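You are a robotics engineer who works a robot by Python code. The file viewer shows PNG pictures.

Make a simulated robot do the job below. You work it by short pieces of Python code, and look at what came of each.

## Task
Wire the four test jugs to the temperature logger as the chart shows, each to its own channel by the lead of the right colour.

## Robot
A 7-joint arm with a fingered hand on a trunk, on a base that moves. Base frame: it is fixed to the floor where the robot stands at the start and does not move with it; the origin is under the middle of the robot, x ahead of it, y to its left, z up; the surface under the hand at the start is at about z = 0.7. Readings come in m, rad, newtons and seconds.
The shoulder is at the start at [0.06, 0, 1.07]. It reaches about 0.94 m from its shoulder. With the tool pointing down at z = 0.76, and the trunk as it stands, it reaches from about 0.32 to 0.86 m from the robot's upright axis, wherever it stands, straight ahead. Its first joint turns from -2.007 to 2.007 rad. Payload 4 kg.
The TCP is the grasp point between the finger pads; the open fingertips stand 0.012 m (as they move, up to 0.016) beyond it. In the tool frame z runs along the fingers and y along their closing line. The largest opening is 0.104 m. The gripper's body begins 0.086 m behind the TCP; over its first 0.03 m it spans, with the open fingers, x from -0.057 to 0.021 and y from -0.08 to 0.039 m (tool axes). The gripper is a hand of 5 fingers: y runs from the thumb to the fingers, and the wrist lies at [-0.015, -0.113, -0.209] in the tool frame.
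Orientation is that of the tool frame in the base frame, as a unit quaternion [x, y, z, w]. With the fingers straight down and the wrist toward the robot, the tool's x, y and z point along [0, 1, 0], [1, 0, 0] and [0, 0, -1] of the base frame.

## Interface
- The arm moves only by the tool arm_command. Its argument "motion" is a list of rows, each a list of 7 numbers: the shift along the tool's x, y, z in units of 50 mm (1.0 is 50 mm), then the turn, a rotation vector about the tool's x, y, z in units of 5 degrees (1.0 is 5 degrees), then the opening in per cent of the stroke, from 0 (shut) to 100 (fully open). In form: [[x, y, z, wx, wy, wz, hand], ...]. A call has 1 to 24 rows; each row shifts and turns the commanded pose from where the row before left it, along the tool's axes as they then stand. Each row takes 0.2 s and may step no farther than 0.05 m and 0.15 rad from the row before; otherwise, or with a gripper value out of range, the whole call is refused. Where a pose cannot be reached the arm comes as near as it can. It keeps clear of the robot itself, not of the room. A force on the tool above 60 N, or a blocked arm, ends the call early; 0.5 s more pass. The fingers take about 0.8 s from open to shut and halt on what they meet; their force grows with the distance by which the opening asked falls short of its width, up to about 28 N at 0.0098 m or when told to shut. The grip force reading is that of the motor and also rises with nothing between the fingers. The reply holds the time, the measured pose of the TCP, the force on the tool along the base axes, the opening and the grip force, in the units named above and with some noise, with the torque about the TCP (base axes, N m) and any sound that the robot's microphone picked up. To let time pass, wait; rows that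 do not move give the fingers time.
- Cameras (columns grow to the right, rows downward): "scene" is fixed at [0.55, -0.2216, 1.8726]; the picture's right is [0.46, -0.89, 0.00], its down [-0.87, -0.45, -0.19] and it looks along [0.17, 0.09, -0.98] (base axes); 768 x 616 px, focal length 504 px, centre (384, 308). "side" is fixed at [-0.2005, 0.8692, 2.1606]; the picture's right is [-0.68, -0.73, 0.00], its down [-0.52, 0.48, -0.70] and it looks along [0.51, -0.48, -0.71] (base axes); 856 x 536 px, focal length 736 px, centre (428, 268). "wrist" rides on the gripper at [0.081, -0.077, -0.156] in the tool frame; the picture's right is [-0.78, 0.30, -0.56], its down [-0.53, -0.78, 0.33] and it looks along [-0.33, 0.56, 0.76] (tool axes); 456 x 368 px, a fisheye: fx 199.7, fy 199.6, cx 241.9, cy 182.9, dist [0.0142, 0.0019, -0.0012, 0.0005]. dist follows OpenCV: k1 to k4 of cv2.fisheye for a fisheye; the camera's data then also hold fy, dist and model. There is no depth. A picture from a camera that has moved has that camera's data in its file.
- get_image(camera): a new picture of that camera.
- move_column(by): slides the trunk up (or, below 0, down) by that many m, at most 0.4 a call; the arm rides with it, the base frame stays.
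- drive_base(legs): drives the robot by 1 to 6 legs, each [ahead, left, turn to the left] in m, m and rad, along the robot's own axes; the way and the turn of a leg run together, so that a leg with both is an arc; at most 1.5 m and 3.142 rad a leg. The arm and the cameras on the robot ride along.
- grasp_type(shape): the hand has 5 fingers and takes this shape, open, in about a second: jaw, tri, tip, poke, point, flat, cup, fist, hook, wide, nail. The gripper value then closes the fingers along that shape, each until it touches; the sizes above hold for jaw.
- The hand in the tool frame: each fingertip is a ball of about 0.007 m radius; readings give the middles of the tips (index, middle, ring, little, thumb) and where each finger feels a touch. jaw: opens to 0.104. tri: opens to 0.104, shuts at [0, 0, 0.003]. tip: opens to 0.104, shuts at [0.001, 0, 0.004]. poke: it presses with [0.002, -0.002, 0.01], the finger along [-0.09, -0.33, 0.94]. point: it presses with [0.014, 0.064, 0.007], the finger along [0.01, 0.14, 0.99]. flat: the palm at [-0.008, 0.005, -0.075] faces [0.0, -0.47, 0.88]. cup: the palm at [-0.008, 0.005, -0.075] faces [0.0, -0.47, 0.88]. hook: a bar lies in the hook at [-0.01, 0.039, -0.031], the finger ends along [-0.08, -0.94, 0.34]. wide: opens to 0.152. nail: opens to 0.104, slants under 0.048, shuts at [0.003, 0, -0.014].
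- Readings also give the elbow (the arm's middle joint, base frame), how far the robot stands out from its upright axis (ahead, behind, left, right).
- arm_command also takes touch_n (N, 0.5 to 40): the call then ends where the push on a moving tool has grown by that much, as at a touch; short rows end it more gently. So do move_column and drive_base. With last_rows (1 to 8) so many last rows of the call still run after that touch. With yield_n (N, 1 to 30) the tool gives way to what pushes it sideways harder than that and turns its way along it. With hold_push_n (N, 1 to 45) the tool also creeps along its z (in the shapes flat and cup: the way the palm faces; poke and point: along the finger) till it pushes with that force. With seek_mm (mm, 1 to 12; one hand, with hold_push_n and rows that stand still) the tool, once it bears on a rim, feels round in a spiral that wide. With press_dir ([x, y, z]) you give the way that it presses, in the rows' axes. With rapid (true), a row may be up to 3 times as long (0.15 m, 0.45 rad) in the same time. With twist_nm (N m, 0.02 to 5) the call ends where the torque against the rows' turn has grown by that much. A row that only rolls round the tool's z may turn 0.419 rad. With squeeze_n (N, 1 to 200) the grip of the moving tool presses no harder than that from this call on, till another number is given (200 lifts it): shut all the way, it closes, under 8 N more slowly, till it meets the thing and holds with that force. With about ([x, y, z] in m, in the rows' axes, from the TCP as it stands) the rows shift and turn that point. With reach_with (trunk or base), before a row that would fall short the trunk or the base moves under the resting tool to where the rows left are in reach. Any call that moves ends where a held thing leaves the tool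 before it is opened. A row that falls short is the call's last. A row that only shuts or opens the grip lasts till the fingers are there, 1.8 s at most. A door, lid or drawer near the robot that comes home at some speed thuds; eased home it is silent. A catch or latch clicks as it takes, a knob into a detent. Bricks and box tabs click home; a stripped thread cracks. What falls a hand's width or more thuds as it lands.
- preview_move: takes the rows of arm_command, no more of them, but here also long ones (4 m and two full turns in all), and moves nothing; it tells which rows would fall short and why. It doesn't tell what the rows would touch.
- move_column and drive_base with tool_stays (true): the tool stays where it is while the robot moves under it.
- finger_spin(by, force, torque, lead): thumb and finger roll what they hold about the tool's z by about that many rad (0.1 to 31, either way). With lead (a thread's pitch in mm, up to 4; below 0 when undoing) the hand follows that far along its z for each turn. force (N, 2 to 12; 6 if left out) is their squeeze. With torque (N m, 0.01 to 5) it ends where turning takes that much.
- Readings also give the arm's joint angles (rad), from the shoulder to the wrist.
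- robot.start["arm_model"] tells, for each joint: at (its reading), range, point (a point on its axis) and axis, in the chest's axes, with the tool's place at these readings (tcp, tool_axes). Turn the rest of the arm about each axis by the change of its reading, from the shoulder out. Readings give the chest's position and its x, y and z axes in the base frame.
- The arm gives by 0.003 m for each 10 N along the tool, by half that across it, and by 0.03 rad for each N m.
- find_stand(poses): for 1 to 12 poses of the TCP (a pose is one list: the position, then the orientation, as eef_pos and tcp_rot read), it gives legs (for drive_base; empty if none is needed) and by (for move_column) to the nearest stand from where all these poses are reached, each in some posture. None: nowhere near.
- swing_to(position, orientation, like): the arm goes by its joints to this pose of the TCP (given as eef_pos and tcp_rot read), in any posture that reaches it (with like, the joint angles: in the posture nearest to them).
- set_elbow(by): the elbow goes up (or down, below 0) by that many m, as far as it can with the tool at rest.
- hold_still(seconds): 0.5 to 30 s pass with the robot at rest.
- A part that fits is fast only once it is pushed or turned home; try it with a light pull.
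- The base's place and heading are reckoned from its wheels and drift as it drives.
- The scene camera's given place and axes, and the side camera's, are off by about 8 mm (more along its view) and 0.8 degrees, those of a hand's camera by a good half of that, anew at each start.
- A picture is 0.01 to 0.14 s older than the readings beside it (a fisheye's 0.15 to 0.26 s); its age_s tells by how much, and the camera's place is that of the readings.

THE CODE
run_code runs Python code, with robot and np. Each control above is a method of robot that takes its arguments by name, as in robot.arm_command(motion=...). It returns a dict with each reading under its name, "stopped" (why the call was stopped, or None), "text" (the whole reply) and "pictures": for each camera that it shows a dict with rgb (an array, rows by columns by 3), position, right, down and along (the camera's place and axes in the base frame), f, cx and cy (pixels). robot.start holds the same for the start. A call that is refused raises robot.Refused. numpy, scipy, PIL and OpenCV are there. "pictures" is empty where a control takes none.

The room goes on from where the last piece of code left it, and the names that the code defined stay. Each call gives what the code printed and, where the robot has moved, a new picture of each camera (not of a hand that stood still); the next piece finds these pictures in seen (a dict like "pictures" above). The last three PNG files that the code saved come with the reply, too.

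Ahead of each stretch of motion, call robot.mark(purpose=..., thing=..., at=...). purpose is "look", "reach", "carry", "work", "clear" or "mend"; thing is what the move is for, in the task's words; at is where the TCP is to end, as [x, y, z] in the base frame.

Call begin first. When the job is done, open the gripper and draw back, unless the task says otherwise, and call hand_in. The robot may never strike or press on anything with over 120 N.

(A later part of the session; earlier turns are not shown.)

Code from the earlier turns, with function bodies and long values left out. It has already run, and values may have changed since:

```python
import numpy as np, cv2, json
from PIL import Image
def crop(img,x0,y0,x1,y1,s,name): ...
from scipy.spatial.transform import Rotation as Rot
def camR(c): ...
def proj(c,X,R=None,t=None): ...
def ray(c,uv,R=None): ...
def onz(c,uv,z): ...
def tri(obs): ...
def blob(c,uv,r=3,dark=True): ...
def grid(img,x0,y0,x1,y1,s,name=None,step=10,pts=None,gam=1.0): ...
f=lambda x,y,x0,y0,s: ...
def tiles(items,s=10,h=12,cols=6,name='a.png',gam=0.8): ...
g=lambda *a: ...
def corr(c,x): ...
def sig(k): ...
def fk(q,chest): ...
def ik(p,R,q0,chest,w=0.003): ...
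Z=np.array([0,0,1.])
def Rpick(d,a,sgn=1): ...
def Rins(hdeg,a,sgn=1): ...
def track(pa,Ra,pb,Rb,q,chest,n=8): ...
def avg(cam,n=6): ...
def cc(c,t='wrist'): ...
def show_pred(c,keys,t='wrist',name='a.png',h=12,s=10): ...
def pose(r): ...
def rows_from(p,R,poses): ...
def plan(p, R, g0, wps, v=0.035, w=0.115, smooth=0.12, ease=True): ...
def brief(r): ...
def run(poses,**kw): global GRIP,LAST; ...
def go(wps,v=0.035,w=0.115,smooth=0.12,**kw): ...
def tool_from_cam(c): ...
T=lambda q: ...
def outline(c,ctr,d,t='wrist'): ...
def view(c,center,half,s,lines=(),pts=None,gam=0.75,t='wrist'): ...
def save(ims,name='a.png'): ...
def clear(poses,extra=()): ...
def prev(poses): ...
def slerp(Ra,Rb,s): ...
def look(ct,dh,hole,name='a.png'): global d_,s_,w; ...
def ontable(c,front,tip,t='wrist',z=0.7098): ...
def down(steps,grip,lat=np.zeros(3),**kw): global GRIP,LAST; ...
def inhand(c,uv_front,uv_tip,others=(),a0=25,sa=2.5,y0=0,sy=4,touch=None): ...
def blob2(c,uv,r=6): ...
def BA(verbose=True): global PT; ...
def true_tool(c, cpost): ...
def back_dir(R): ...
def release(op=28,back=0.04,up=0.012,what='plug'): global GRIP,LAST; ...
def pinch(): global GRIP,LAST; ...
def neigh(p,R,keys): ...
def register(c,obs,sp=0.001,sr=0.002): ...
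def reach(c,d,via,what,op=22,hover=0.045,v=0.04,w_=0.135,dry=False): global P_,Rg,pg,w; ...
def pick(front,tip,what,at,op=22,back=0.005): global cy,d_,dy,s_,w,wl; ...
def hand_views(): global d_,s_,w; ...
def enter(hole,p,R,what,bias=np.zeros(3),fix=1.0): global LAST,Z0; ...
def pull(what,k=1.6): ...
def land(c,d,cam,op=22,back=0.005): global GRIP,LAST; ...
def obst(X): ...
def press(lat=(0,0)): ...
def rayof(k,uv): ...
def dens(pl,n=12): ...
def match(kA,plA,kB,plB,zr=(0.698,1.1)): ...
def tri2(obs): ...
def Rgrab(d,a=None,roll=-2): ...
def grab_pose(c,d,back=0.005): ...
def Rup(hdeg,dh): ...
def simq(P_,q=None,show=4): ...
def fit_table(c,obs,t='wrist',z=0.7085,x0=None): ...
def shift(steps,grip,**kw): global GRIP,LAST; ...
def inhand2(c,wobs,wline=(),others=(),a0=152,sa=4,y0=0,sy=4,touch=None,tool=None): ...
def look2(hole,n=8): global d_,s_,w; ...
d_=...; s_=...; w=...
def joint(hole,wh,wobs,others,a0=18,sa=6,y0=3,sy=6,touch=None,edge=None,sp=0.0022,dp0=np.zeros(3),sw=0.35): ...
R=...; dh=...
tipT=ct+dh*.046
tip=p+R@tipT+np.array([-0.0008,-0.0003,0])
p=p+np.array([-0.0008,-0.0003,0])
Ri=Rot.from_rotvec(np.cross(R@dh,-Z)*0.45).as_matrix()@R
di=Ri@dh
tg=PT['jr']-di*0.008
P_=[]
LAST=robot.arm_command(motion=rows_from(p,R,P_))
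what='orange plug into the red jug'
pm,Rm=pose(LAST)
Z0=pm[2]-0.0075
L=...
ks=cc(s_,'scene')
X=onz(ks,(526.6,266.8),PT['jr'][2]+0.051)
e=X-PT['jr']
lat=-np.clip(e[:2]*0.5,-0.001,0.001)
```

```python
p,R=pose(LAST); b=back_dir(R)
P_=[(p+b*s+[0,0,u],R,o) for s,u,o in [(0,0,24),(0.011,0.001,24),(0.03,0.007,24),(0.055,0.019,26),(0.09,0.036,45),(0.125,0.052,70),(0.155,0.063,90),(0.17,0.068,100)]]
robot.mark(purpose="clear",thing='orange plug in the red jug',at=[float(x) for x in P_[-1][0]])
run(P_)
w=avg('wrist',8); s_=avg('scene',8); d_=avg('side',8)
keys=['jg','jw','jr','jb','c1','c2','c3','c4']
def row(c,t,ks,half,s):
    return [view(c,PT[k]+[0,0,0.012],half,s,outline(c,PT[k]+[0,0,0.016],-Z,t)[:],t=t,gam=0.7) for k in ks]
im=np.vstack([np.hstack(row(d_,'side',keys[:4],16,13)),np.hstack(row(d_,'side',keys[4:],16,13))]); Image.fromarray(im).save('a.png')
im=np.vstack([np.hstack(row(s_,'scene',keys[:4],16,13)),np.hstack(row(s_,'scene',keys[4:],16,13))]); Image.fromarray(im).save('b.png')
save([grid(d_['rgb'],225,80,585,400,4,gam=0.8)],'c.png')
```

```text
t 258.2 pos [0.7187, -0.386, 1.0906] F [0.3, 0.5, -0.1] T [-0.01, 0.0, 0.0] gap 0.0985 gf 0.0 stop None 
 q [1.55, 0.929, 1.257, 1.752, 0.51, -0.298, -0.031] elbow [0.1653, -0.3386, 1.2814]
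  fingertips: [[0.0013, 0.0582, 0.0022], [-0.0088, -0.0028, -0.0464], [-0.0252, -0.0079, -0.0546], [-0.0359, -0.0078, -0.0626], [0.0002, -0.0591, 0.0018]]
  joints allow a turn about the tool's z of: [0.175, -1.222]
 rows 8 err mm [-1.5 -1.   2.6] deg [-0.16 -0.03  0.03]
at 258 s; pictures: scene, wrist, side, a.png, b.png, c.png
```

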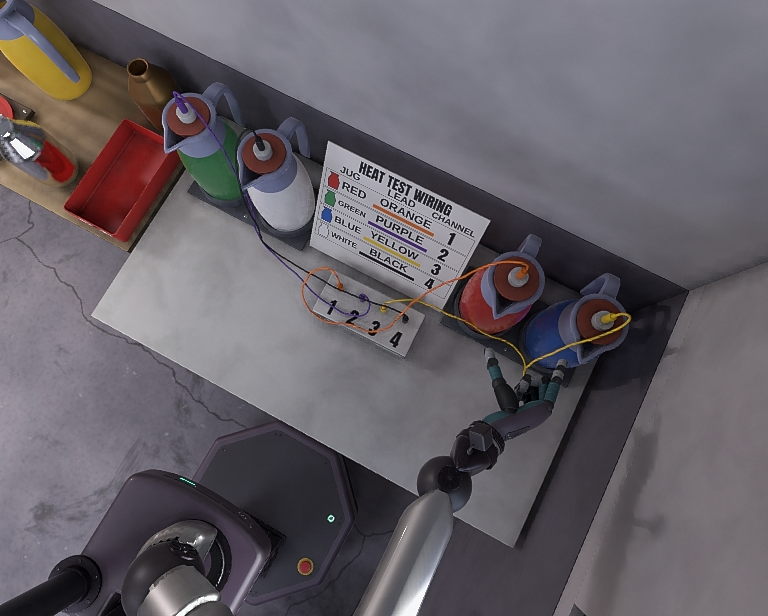

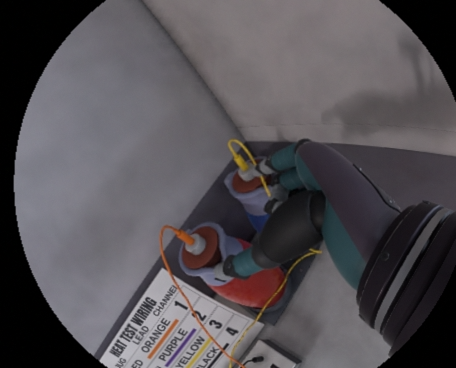

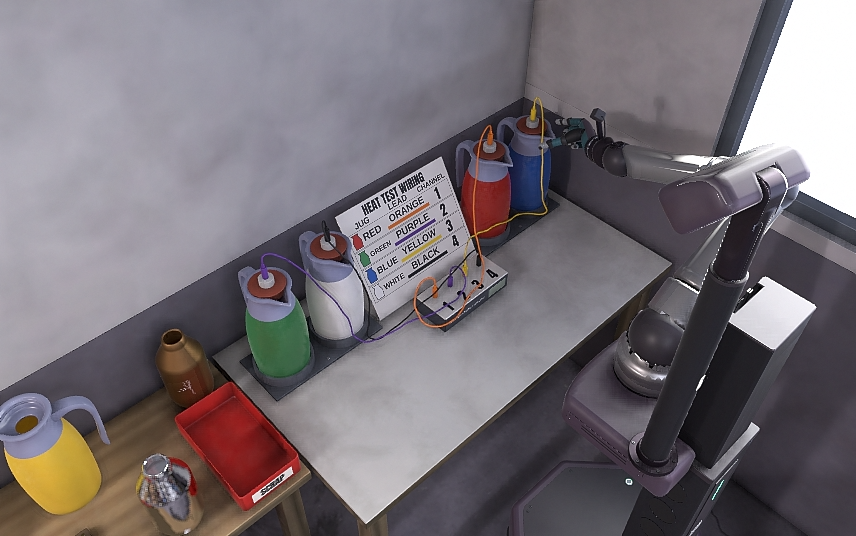

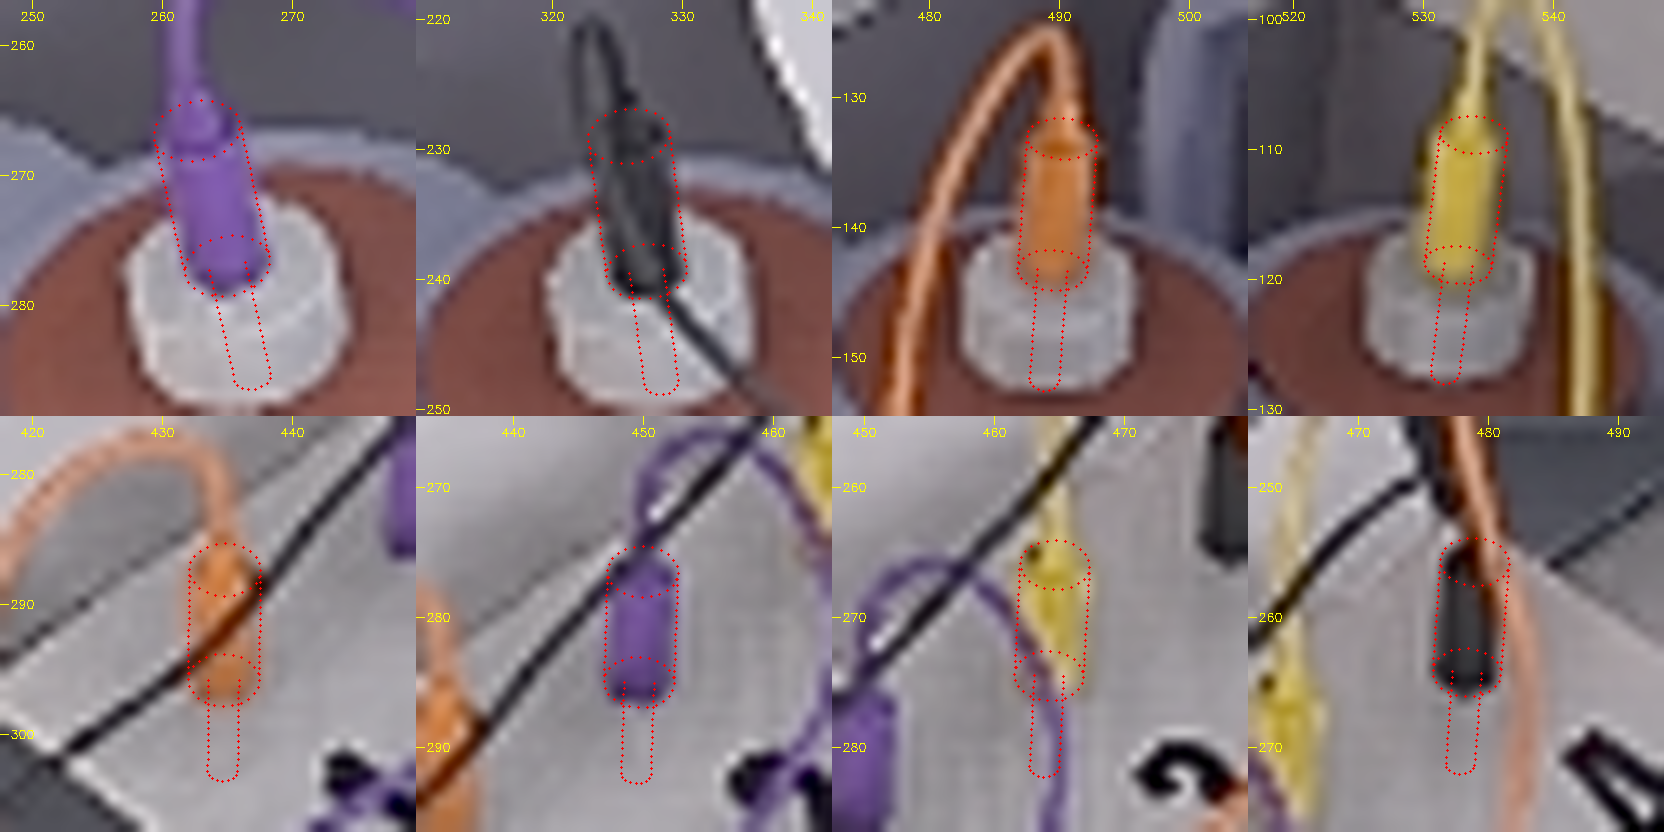

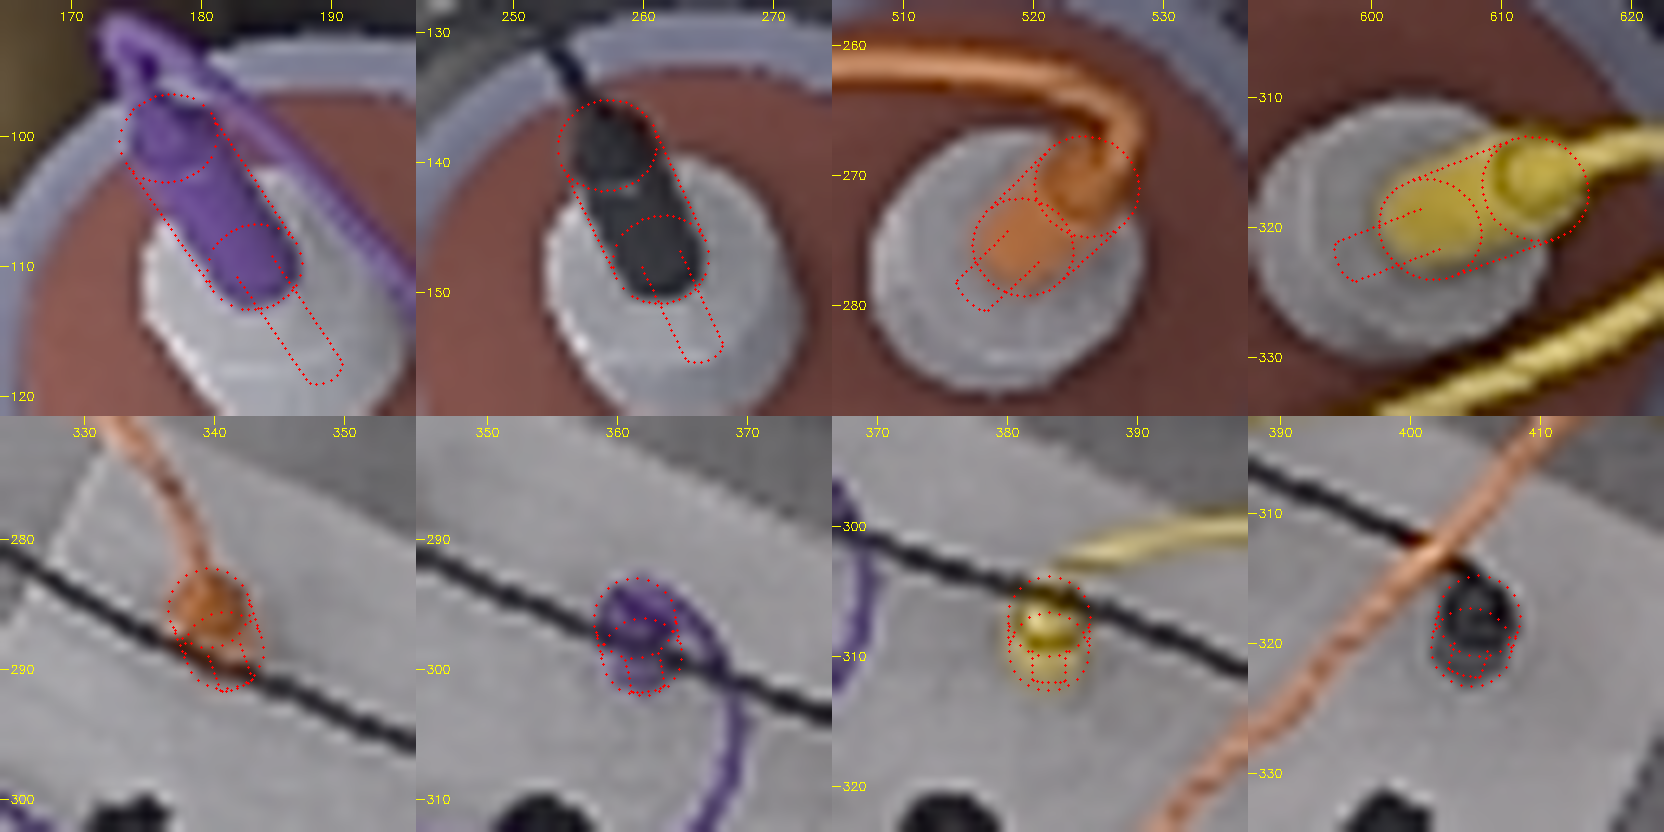

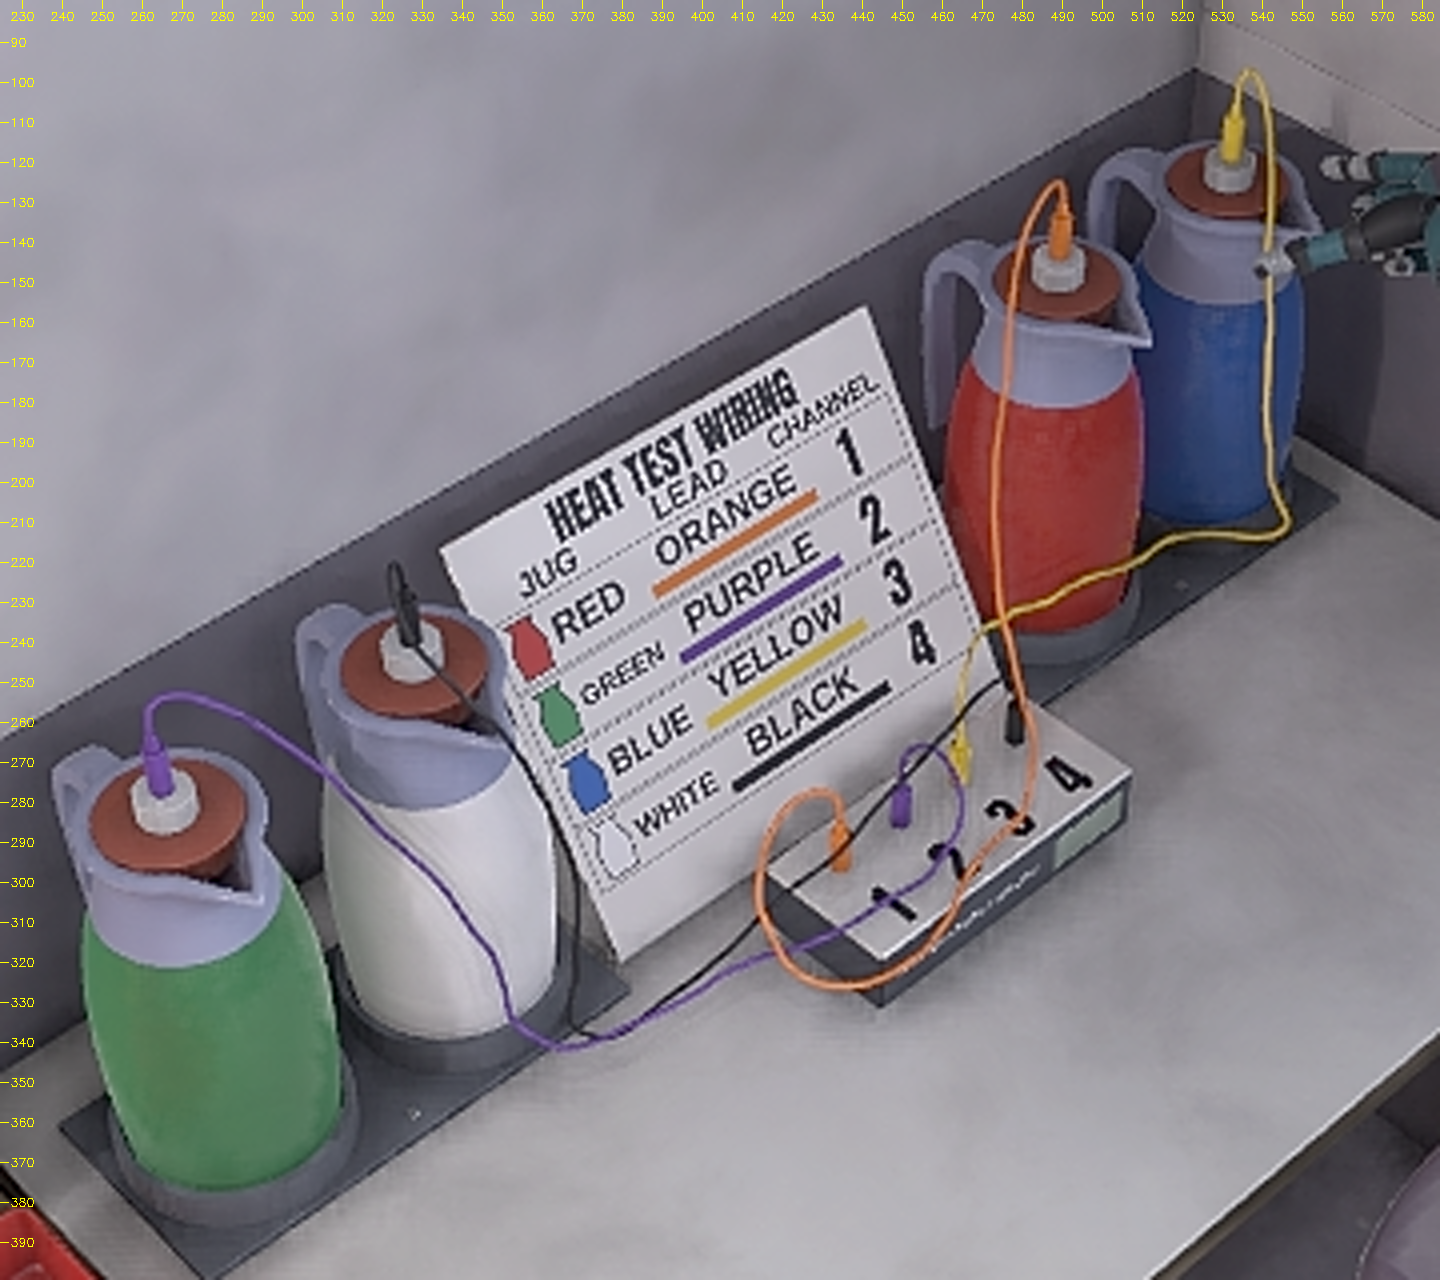

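```python
st=robot.start['pictures']
a=st['side']['rgb']; b=d_['rgb']
df=np.clip(np.abs(cv2.GaussianBlur(a.astype(float),(0,0),0.8)-cv2.GaussianBlur(b.astype(float),(0,0),0.8))*3,0,255).astype(np.uint8)
Image.fromarray(np.hstack([a,df])).save('a.png')
a=st['scene']['rgb']; b=s_['rgb']
df=np.clip(np.abs(cv2.GaussianBlur(a.astype(float),(0,0),0.8)-cv2.GaussianBlur(b.astype(float),(0,0),0.8))*3,0,255).astype(np.uint8)
Image.fromarray(np.hstack([a,df])).save('b.png')
```

```text
at 258 s; pictures: a.png, b.png
```

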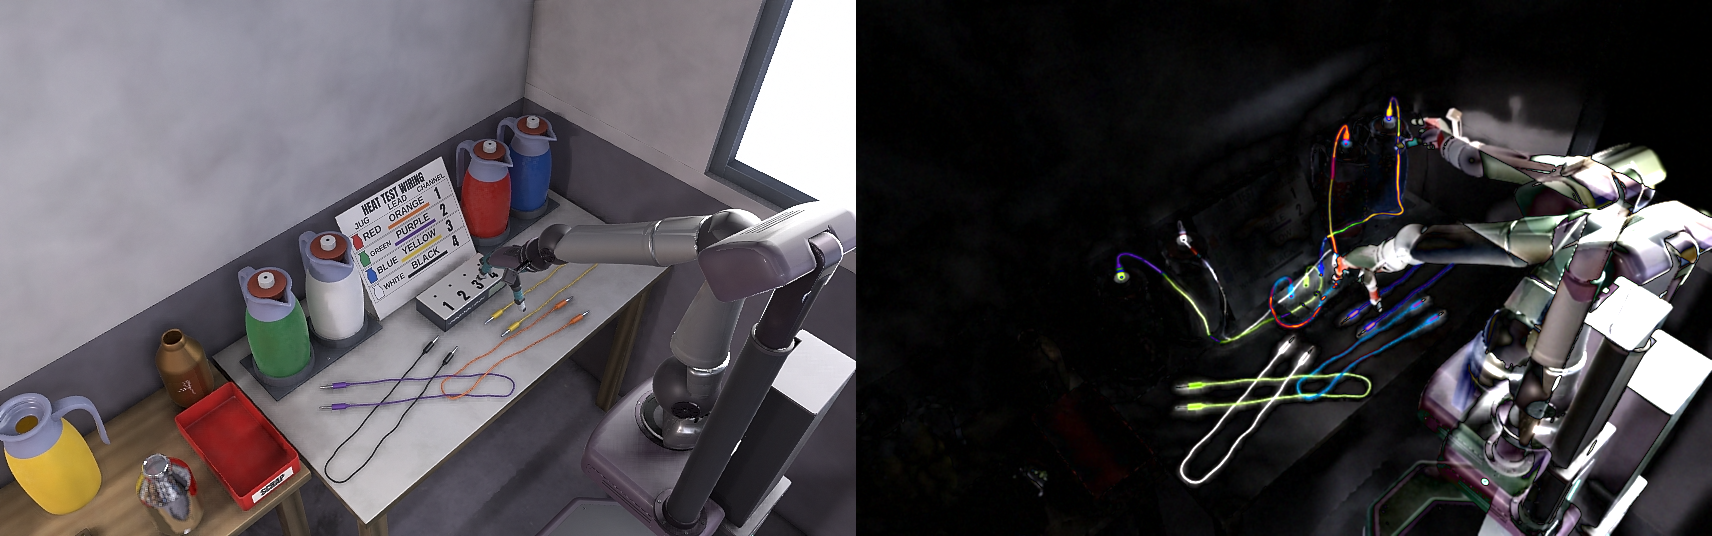

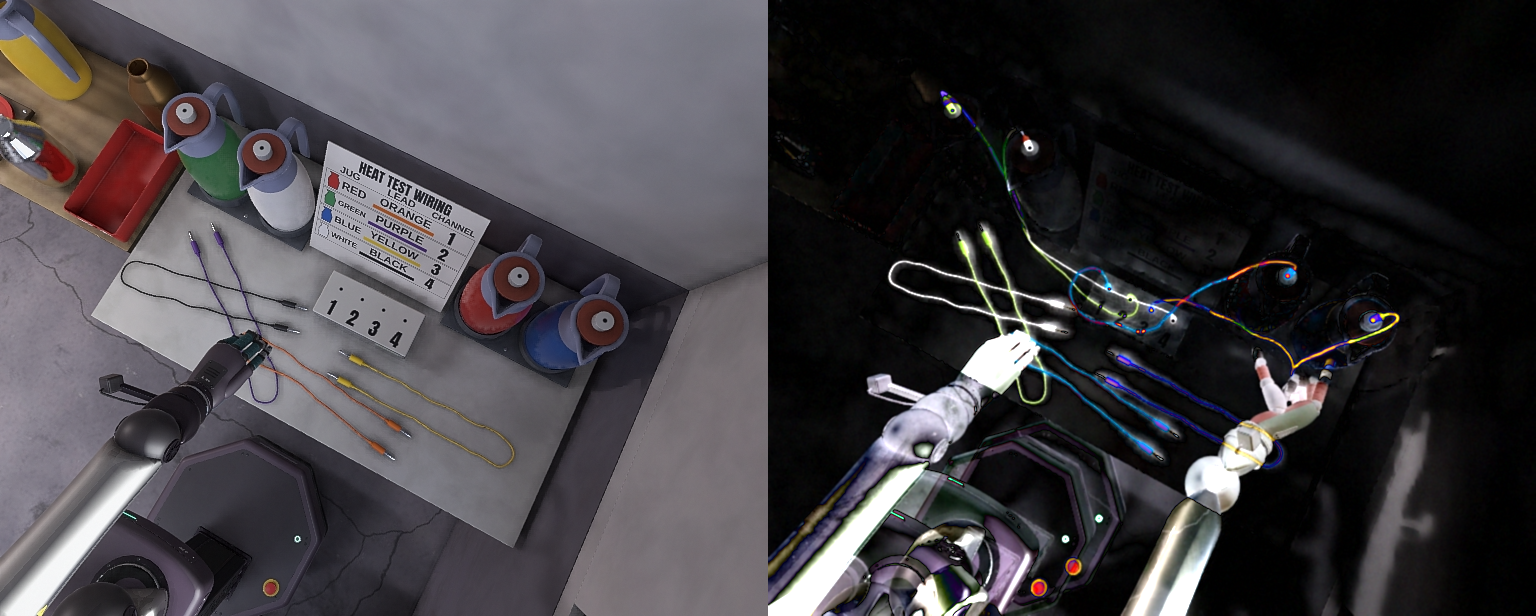

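Request:
hand_in()

```text
Handed in.
```

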